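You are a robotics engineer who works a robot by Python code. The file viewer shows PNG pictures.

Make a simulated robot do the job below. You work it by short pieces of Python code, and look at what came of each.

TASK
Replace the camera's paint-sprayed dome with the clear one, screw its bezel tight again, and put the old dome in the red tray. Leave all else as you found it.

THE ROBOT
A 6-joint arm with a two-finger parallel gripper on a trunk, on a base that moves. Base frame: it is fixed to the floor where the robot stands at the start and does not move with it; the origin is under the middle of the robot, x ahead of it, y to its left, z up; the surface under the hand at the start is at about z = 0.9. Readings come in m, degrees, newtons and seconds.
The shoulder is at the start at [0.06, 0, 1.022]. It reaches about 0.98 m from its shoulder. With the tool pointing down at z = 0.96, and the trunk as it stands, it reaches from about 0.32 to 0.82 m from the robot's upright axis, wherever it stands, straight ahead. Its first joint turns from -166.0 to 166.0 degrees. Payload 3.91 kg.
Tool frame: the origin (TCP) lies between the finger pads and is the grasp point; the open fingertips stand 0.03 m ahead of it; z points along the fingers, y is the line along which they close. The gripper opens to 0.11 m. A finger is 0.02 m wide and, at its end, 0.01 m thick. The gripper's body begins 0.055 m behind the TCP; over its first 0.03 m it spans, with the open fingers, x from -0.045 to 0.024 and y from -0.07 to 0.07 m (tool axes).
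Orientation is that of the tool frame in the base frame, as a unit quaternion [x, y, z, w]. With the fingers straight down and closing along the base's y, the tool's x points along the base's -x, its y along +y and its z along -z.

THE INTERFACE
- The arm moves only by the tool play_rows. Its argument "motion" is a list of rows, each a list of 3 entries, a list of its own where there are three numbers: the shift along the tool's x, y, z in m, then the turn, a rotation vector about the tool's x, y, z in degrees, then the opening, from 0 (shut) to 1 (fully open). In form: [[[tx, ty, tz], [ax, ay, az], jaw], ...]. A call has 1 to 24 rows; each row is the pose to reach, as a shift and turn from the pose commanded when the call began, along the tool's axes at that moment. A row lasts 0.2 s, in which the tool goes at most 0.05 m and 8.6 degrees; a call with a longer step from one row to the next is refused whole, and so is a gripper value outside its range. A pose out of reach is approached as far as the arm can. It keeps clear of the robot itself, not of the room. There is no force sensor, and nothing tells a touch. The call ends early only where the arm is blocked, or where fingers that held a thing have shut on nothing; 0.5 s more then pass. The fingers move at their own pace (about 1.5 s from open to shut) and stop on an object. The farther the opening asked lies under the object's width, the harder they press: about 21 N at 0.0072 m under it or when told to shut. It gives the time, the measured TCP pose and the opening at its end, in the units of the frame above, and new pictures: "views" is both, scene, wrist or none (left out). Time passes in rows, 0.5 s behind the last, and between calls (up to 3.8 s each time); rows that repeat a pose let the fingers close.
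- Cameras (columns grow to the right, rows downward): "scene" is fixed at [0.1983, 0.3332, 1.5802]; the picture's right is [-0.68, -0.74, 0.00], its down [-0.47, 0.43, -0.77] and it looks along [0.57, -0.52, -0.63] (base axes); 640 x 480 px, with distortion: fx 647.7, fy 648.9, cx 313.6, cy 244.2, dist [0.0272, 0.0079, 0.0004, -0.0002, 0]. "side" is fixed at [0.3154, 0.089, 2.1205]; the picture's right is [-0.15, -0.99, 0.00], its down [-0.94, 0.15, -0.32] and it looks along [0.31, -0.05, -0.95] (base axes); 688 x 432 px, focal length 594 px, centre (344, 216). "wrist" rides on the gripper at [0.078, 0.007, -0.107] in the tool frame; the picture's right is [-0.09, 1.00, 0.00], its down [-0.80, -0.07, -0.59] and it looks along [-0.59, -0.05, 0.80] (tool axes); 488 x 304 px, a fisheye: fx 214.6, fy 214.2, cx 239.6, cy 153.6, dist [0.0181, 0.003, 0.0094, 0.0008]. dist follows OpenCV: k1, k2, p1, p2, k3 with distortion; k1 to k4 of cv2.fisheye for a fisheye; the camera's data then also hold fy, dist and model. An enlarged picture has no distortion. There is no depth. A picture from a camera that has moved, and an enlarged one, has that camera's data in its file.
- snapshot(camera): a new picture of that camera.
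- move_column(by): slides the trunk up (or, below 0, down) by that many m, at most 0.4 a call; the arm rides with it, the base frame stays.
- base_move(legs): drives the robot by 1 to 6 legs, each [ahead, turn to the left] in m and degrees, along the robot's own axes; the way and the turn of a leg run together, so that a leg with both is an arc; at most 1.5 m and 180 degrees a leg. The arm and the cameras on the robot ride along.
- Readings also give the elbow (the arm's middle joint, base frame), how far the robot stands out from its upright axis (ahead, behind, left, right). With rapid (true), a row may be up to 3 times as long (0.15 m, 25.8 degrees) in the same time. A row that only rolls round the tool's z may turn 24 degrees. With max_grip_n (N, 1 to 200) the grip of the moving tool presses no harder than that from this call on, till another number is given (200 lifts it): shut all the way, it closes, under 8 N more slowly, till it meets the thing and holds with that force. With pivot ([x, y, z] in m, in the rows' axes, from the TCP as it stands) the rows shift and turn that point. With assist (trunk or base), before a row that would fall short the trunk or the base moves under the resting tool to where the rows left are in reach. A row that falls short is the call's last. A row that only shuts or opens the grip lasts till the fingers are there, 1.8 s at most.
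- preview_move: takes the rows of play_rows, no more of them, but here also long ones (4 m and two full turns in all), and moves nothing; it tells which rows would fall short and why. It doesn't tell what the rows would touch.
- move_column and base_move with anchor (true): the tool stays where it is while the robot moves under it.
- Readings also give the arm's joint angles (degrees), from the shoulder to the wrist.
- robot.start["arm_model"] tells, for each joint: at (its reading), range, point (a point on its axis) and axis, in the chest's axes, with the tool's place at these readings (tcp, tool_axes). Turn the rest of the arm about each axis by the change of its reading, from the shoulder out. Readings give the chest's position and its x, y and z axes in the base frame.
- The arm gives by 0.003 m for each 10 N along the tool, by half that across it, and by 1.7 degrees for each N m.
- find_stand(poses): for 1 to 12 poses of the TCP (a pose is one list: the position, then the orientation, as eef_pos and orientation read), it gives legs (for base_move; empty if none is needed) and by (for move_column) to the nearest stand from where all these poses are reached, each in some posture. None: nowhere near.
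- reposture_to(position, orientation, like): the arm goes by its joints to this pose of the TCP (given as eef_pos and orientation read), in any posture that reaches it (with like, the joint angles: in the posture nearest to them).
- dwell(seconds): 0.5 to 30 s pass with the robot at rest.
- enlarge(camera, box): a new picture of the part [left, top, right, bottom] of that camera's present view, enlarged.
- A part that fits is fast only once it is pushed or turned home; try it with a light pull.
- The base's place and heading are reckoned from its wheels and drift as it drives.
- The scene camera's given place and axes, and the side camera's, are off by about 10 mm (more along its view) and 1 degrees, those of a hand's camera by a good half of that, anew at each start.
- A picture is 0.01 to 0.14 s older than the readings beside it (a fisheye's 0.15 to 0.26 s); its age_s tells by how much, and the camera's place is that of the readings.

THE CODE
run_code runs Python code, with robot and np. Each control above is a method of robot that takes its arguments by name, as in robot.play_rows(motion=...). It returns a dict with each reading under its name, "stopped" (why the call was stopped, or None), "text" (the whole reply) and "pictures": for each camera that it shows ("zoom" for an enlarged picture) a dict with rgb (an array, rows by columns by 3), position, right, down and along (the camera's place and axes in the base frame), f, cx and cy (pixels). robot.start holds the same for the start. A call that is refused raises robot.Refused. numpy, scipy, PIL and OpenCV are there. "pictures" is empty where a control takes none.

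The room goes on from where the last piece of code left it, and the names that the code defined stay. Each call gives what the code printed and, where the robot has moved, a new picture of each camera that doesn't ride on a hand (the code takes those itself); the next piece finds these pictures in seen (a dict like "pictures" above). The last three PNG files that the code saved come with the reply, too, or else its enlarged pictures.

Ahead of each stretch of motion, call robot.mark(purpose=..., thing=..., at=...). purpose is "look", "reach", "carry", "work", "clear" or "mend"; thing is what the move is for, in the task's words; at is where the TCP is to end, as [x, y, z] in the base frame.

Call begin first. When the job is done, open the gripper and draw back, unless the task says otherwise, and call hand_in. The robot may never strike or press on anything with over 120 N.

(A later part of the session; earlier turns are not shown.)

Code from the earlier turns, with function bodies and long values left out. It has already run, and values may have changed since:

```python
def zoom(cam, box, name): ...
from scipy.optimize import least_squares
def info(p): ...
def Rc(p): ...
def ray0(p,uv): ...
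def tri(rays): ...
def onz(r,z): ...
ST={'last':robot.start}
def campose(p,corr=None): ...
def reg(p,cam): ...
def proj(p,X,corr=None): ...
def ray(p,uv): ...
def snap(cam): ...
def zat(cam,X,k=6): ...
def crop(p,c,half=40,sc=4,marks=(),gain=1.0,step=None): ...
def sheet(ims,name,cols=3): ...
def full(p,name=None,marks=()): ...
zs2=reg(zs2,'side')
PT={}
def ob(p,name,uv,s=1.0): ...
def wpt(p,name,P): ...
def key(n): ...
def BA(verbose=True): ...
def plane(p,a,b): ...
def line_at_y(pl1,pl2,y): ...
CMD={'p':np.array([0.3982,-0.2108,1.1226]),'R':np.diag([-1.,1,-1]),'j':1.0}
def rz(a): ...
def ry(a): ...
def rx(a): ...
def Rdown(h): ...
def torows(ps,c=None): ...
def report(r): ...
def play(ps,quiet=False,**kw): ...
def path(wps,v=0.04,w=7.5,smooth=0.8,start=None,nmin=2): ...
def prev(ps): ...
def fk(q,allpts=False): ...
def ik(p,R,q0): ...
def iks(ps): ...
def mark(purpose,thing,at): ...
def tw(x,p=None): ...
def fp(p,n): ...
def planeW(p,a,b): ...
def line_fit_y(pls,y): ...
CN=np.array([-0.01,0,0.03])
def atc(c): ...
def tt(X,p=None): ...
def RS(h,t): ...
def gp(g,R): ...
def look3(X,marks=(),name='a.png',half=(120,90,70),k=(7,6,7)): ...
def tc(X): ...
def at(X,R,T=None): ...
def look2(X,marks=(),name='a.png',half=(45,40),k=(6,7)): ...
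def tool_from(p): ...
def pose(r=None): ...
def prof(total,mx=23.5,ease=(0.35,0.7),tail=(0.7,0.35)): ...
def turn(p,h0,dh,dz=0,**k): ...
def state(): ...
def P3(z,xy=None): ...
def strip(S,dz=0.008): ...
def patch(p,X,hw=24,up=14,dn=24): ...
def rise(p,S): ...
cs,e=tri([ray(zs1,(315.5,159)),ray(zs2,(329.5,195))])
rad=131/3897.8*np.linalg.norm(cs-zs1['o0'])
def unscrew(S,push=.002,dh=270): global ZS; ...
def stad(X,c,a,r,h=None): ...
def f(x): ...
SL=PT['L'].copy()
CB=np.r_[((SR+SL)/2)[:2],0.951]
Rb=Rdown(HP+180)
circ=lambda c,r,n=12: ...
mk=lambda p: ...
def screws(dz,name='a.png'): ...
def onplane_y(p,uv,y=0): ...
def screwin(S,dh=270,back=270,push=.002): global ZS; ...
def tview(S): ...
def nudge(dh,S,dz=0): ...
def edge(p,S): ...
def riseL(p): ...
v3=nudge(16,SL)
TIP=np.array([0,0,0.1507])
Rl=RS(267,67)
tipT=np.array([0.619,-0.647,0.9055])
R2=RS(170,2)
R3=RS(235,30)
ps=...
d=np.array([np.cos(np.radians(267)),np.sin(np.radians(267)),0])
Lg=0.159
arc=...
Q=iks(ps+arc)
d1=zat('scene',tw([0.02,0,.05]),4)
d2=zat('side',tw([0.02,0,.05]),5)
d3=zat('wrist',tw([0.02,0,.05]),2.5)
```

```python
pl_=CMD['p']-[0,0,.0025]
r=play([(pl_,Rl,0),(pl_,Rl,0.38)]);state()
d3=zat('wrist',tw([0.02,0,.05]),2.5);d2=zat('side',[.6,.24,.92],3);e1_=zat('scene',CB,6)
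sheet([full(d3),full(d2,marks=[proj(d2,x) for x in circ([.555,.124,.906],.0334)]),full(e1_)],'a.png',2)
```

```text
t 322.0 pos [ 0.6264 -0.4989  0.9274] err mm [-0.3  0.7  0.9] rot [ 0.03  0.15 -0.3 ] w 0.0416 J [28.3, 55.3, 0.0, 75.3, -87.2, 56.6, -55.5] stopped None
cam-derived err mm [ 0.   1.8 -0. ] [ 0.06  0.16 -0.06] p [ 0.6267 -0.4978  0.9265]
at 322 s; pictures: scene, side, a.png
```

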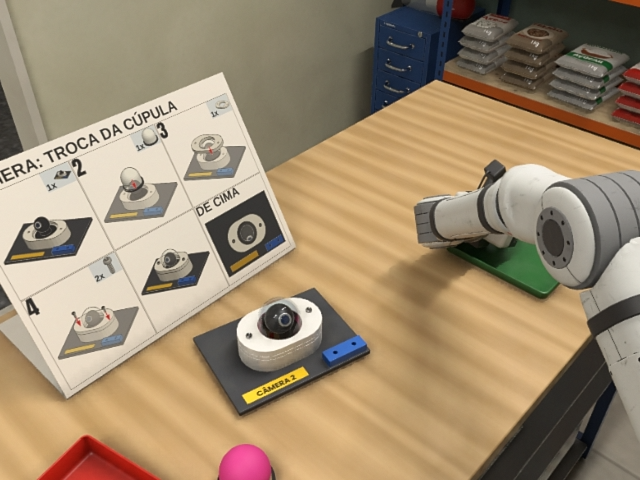

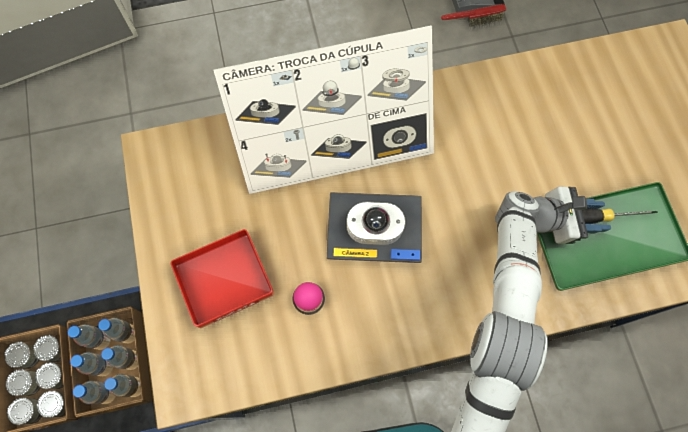

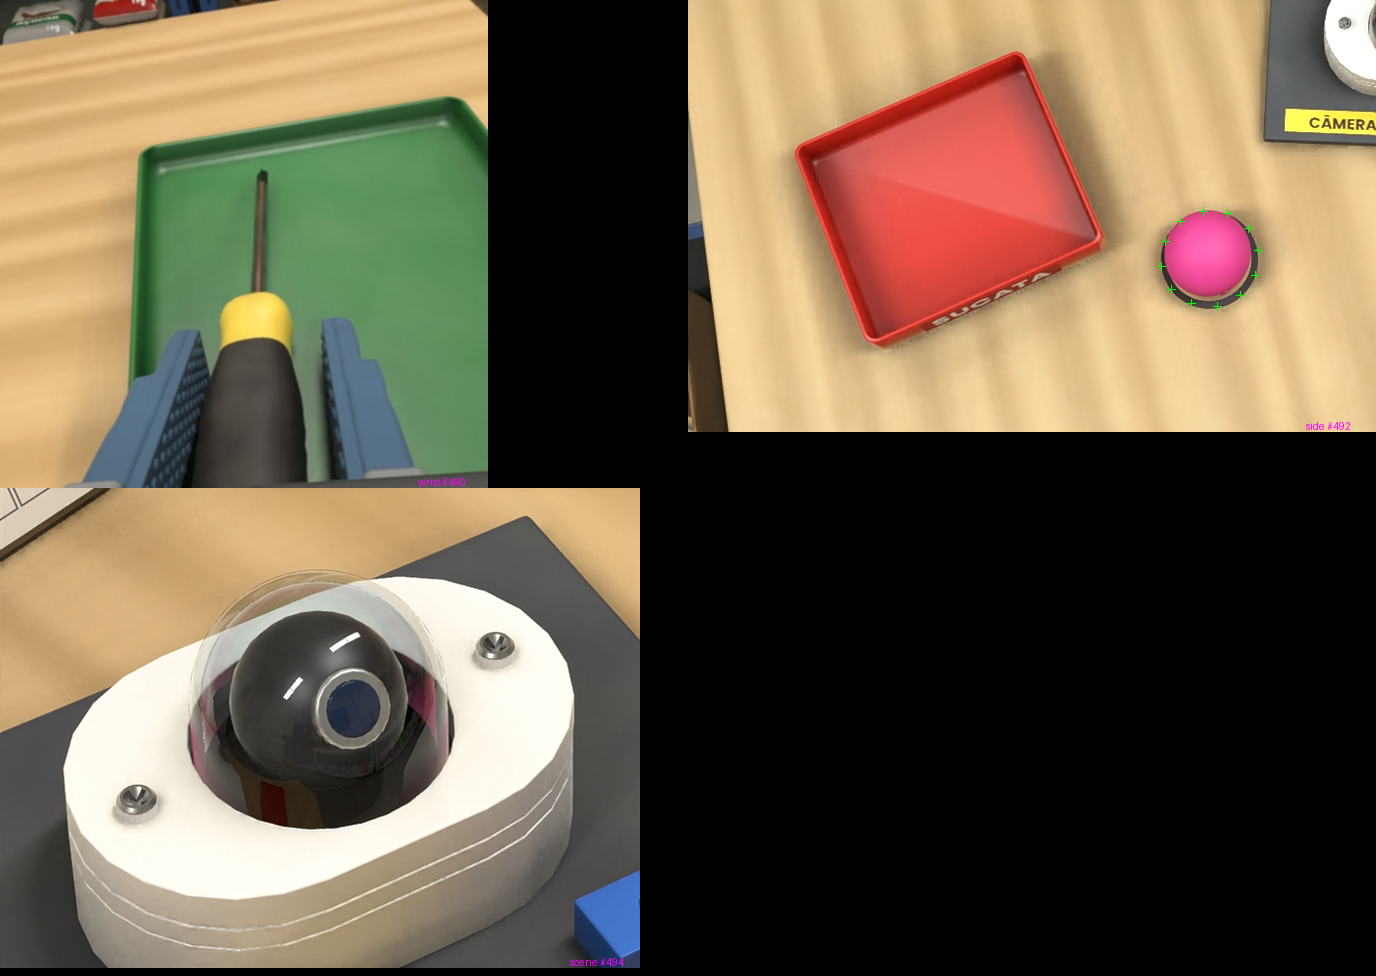

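```python
s0=reg(robot.enlarge(camera='scene',box=[32,400,139,480])['pictures']['zoom'],'scene')
red=(s0['rgb'][...,0].astype(int)>2.2*s0['rgb'][...,1].astype(int)+10);vv,uu=np.nonzero(red);i=np.argmin(vv)
rc=tri([ray(s0,(uu[vv<=vv[i]+1].mean(),vv[i])),ray(d2,(1021-688,52))]);print(rc)
zr=rc[0][2]
RT=np.mean([onz(ray(d2,(u-688,v)),zr) for u,v in[(1022,49),(793,150),(871,348),(1106,240)]],0);print(RT)
assert .91<zr<.95
po=np.array([0.5542,0.1243,0.9415])
mark('clear','screwdriver',pl_+[0,0.015,0.05])
R2=RS(264,32)
ps=path([(pl_+[0.001,0.015,0.05],Rl,0.40,0.02),(np.array([0.57,-0.24,1.06]),R2,0.6,.048),(po+[0,-0.005,0.085],Rb,0.76,.048),(po,Rb,0.67,0.02)],smooth=0.8)
print(np.round(iks(ps),0)[::4])
play(ps[:3],quiet=True)
mark('reach','old dome',po)
r=play(ps[3:]+[(po,Rb,0)],max_grip_n=12)
d3=zat('wrist',po-[0,0,.02],2.5);sheet([full(d3)],'a.png')
```

```text
(array([0.7143, 0.2326, 0.9338]), [0.22, 0.22])
[0.6214 0.2925 0.9338]
[[ 28.  55.   0.  76. -87.  56. -55.]
 [ 25.  44.   0.  83. -76.  57. -63.]
 [ 16.  26.   0.  94. -41.  61. -79.]
 [  2.  20.   0.  99. -20.  64. -75.]
 [-12.  19.   0. 101.  -2.  60. -66.]
 [-14.  25.   0. 105.   0.  50. -65.]]
t 330.3 pos [0.5548 0.1235 0.9399] err mm [ 0.6 -0.8 -1.6] rot [0.03 0.32 0.04] w 0.0002 J [-14.1, 26.1, 0.0, 105.7, 0.1, 48.4, -64.7] stopped None
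at 330 s; pictures: scene, side, a.png
```

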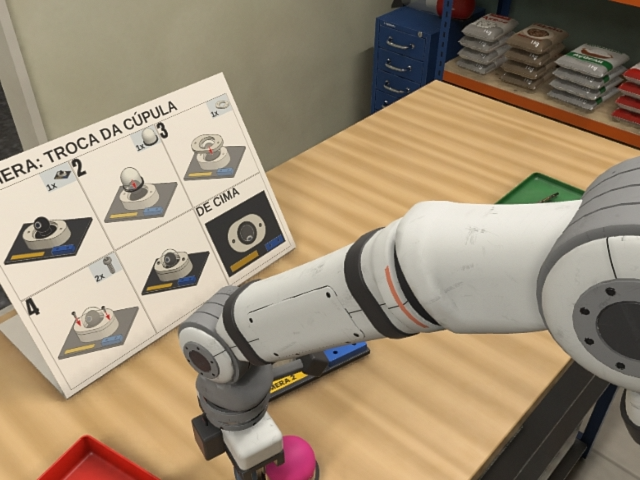

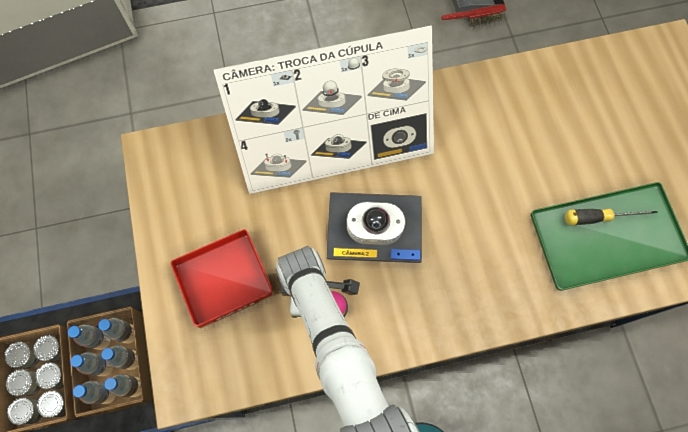

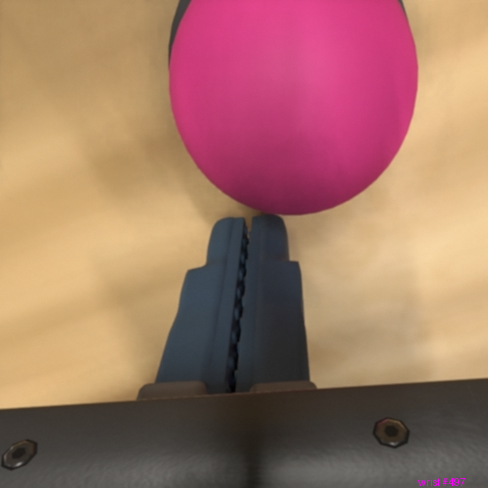

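```python
print(ST['last']['text']);state()
Xg=np.array([0.538,0.077,0.92])
d3=zat('wrist',Xg,2);d2=zat('side',Xg,6);d1=zat('scene',Xg+[0,.01,.02],4)
sheet([full(d3),full(d2),full(d1)],'a.png',2)
```

```text
t: 330.3
eef_pos: [0.5548, 0.1235, 0.9399]
orientation: [-0.634, 0.774, 0.002, -0.002]
width: 0.0002
joint angles: [-14.1, 26.1, 0.0, 105.7, 0.1, 48.4, -64.7]
elbow: [0.2618, 0.0494, 1.3629]
joints allow a turn about the tool's z of: [230.0, -100.0]
trunk travel left (down, up): [-0.447, 0.163]
robot x, y, heading: [0.0002, 0.0001, 0.1]
stands out: [0.615, 0.26, 0.263, 0.263]
chest position: [0.0003, -0.0002, 1.0217]
chest axes: [[1.0, 0.0001, -0.0002], [-0.0001, 1.0, 0.0], [0.0002, 0.0, 1.0]]
cam-derived err mm [ 1.3  0.8 -1. ] [-0.02  0.32  0.06] p [0.5555 0.1251 0.9405]
at 330 s; pictures: a.png
```

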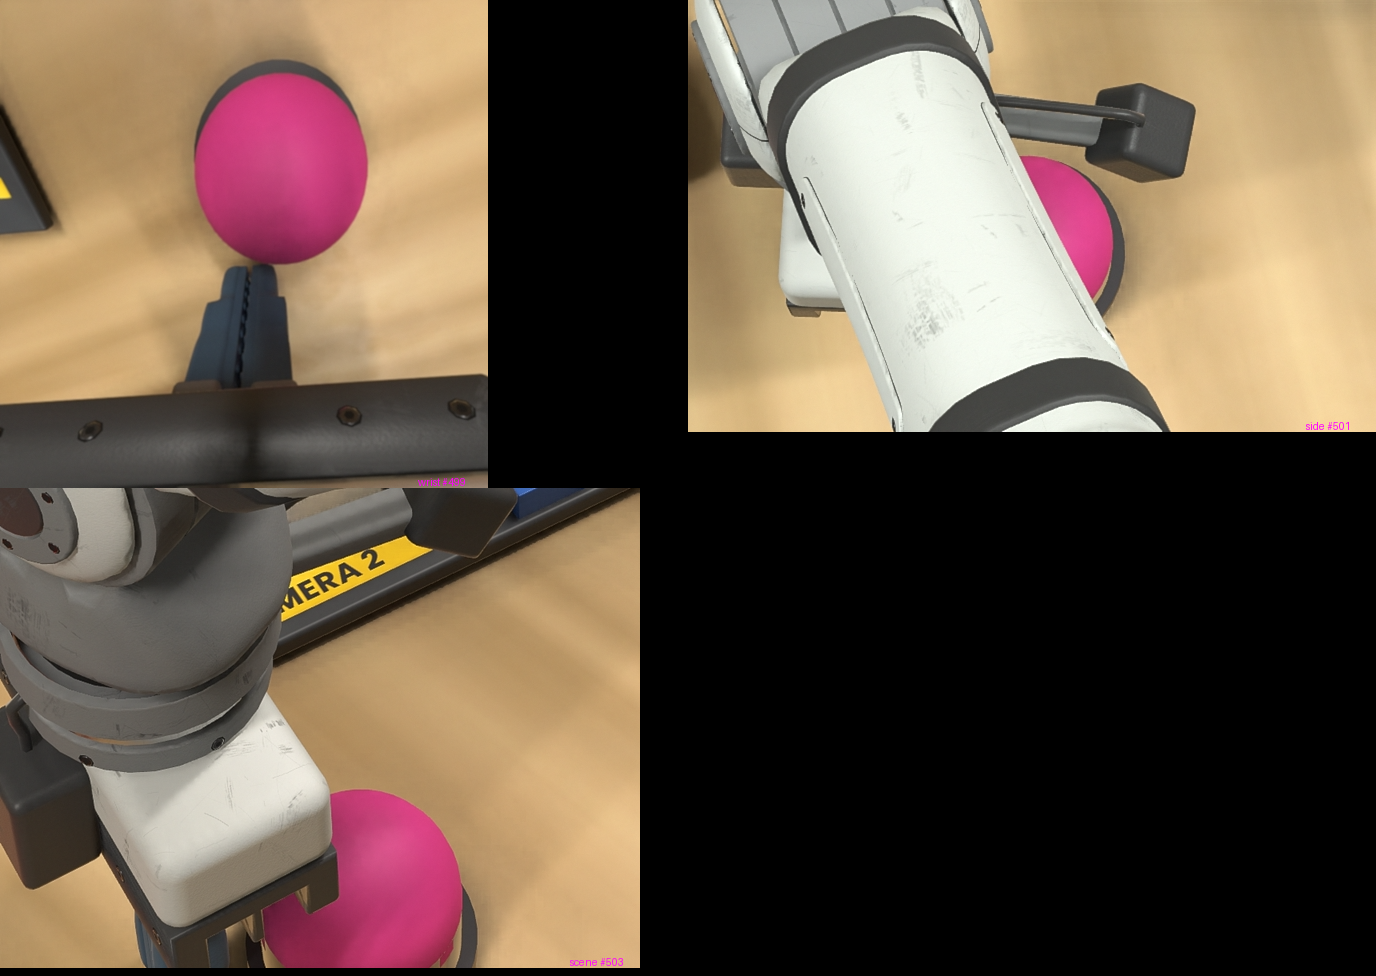

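```python
sil=[(d3,(195,175)),(d3,(368,165)),(d3,(280,72)),(d3,(282,264)),(d3,(218,102)),(d3,(342,232)),(d2,(1113-688,240)),(d2,(1035-688,156)),(d1,(362,789-488)),(d1,(462,893-488))]
def fs(x): return [(np.linalg.norm(np.cross(x-o,d))-.0292)*1000 for o,d in [ray(p,uv) for p,uv in sil]]
s=least_squares(fs,[.538,.077,.925],x_scale=1e-3);print(s.x,np.round(s.fun,1))
po2=np.r_[s.x[:2]-[0.0008,0.0005],0.9425]
mark('mend','old dome',po2)
ps=[(CMD['p'],Rb,0.85)]
ps+=path([(po2,Rb,0.8,0.016)],start=ps[0],smooth=0.7)
r=play(ps+ps[-1:]);state()
d3=zat('wrist',po2-[0,0,.02],2.5);sheet([full(d3,marks=[proj(d3,tw(x)) for x in circ([0,0,.036],.0334)])],'a.png')
```

```text
[0.5297 0.0804 0.9247] [-0.2 -0.  -0.3  0.4 -0.1 -0.6  0.3 -0.4  0.3  0. ]
t 333.4 pos [0.5292 0.0806 0.9408] err mm [ 0.3  0.7 -1.7] rot [0.03 0.32 0.04] w 0.0873 J [-9.6, 22.0, 0.0, 112.2, 0.2, 46.0, -69.2] stopped None
cam-derived err mm [-0.3  0.6  0.5] [0.19 0.28 0.18] p [0.5286 0.0805 0.943 ]
at 333 s; pictures: scene, side, a.png
```

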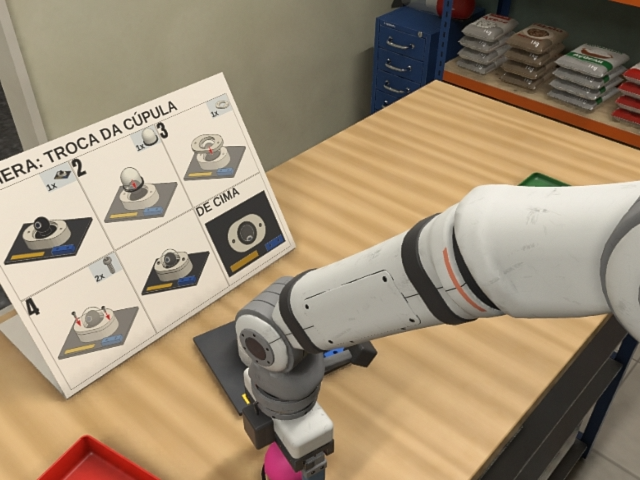

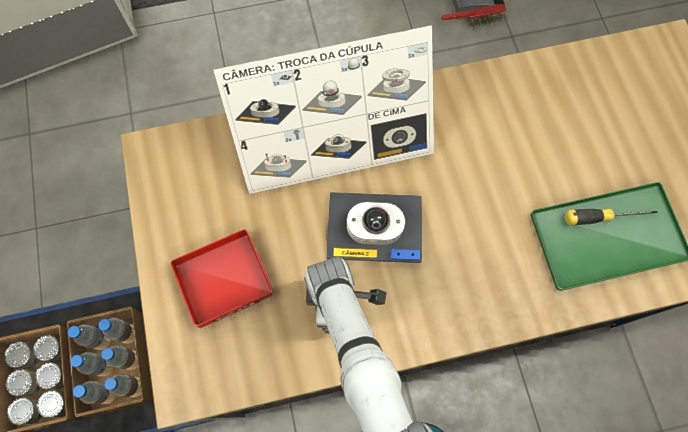

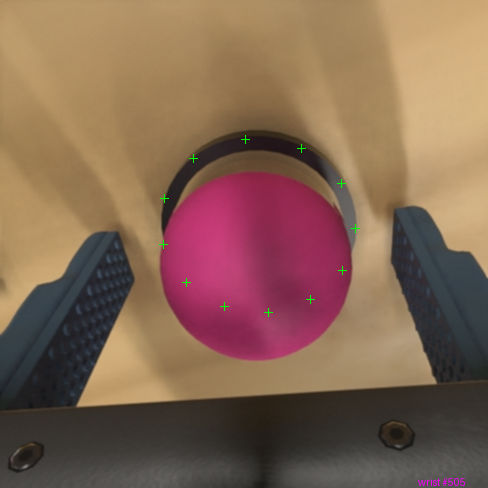

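```python
po2=po2+[0,-0.0005,0]
r=play([(po2,Rb,0.66),(po2,Rb,0.47),(po2,Rb,0.47)],max_grip_n=7);state()
d3=zat('wrist',po2-[0,0,.02],2.5);sheet([full(d3,marks=[proj(d3,tw(x)) for x in circ([0,0,.036],.0334)])],'c.png')
```

```text
t 336.1 pos [0.5296 0.0803 0.9411] err mm [ 0.7  0.9 -1.4] rot [-0.16  0.02  0.12] w 0.0576 J [-9.7, 22.0, 0.0, 112.2, -0.2, 45.9, -68.9] stopped None
cam-derived err mm [0.7 1.  0.2] [-0.04  0.16  0.14] p [0.5296 0.0803 0.9427]
at 336 s; pictures: scene, side, c.png
```

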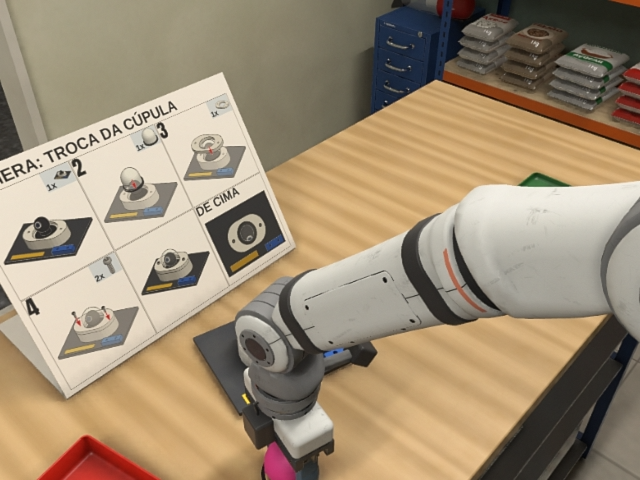

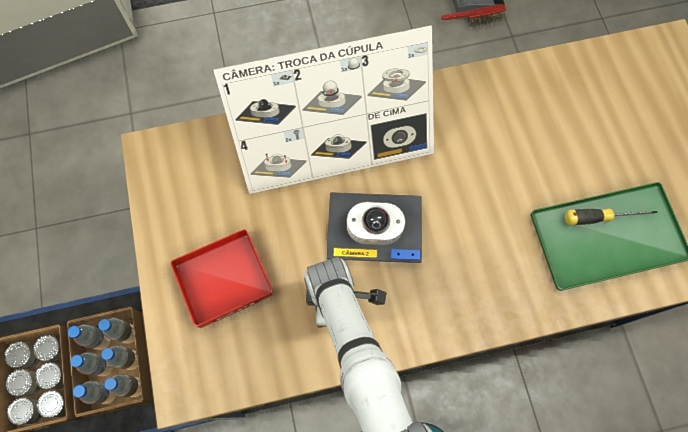

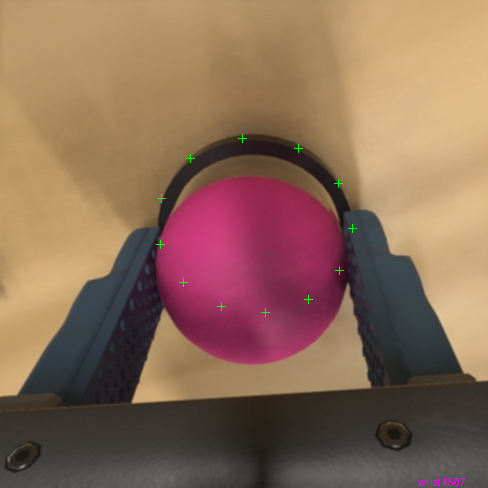

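```python
pr=np.array([0.621,0.292,0.9445])
mark('carry','old dome',pr)
ps=path([(po2+[0,0,.02],Rb,.47,0.012),(po2+[0.01,0.025,.072],Rb,.47,0.024),(pr+[0,0,.07],Rb,.47,0.034),(pr+[0,0,.015],Rb,.47,0.02),(pr,Rb,.47,0.007)],smooth=0.8)
r=play(ps);state()
d3=zat('wrist',pr-[0,0,.02],2);sheet([full(d3,marks=[proj(d3,tw(x)) for x in circ([0,0,.036],.0334)])],'a.png')
```

```text
t 339.8 pos [0.6212 0.293  0.946 ] err mm [0.2 1.  1.5] rot [ 0.07 -0.09  0.12] w 0.0577 J [-27.5, 41.0, 0.0, 78.4, 0.0, 60.5, -51.2] stopped None
cam-derived err mm [1.9 0.8 1.3] [ 0.11 -0.08  0.1 ] p [0.6229 0.2928 0.9458]
at 340 s; pictures: scene, side, a.png
```

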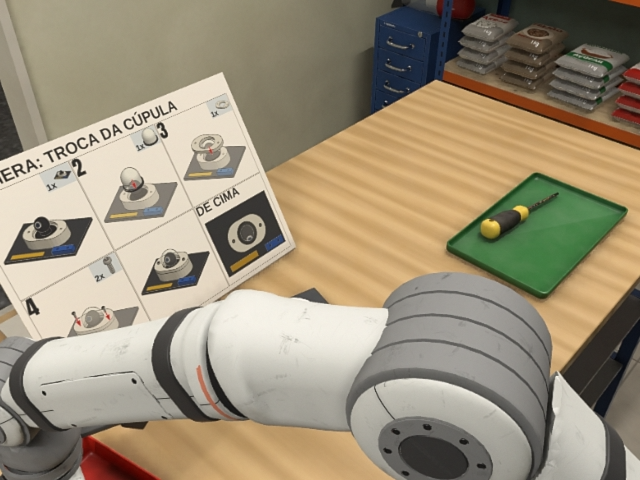

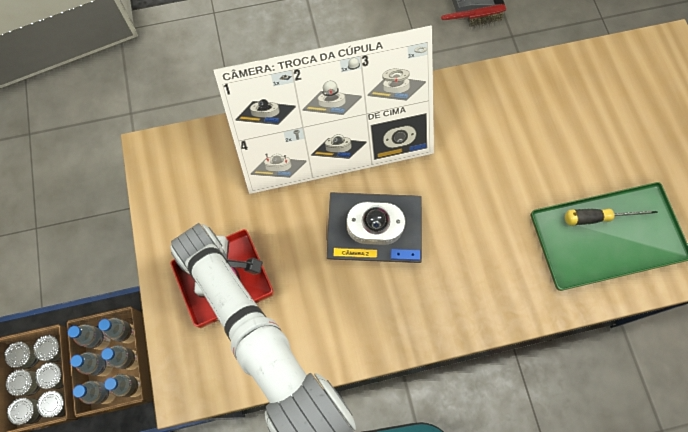

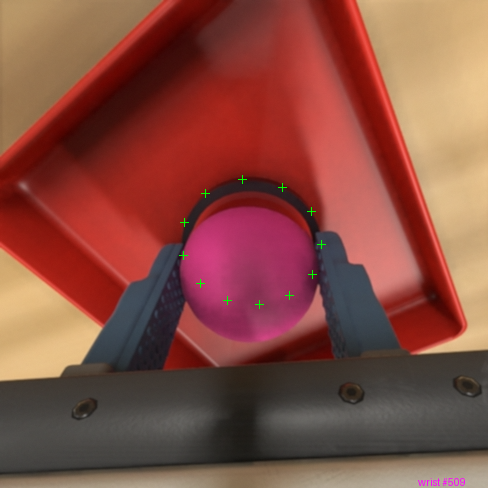

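```python
pf=np.array([0.45,0.17,1.12])
mark('clear','old dome',pf)
ps=[(pr+[0,0,.001],Rb,0.70)]
r=play(ps,quiet=True,max_grip_n=200)
r=play(path([(pr+[0,0,.085],Rb,.74,0.024),(pf,Rb,1.0)],smooth=0.8))
e1_=zat('side',CB,8);d2=zat('side',RT,4);d1=zat('side',[0.62,-0.54,.92],4)
sheet([full(e1_),full(zs2),full(d2),full(d1,marks=[proj(d1,PT['sdhole']),proj(d1,PT['sdtip'])])],'a.png',2)
```

```text
t 343.7 pos [0.4501 0.1709 1.1202] err mm [0.1 0.9 0.2] rot [0.18 0.15 0.12] w 0.1096 J [-23.5, 4.0, 0.0, 106.3, 0.2, 69.7, -55.2] stopped None
at 344 s; pictures: scene, side, a.png
```

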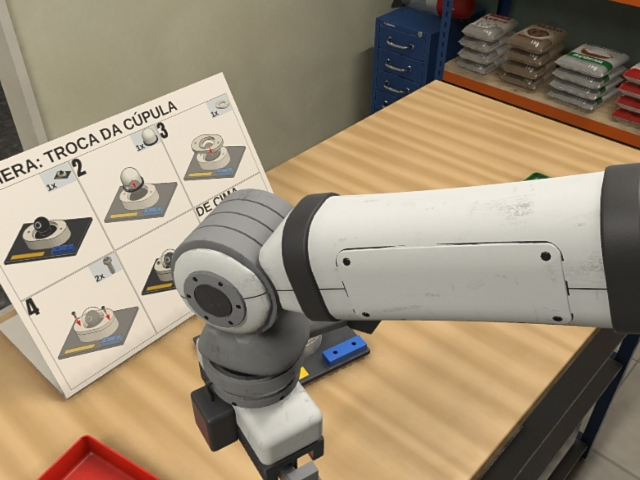

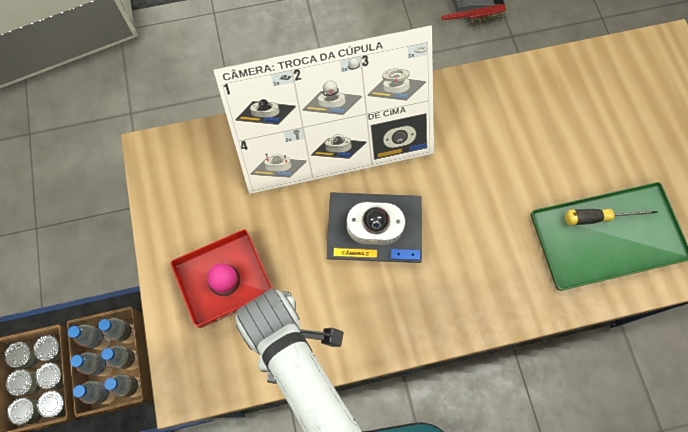

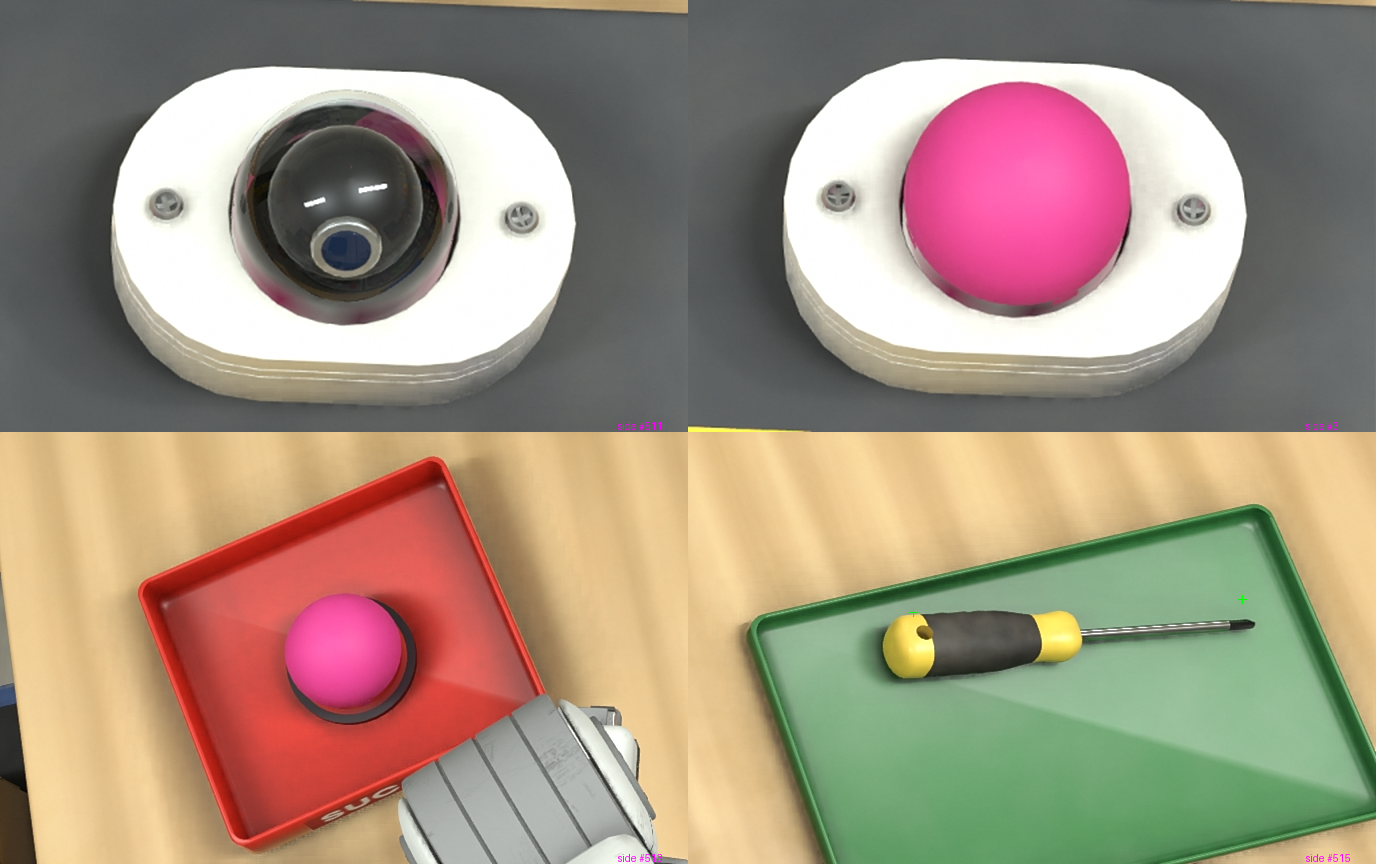

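Request:
hand_in()

```text
Handed in.
```

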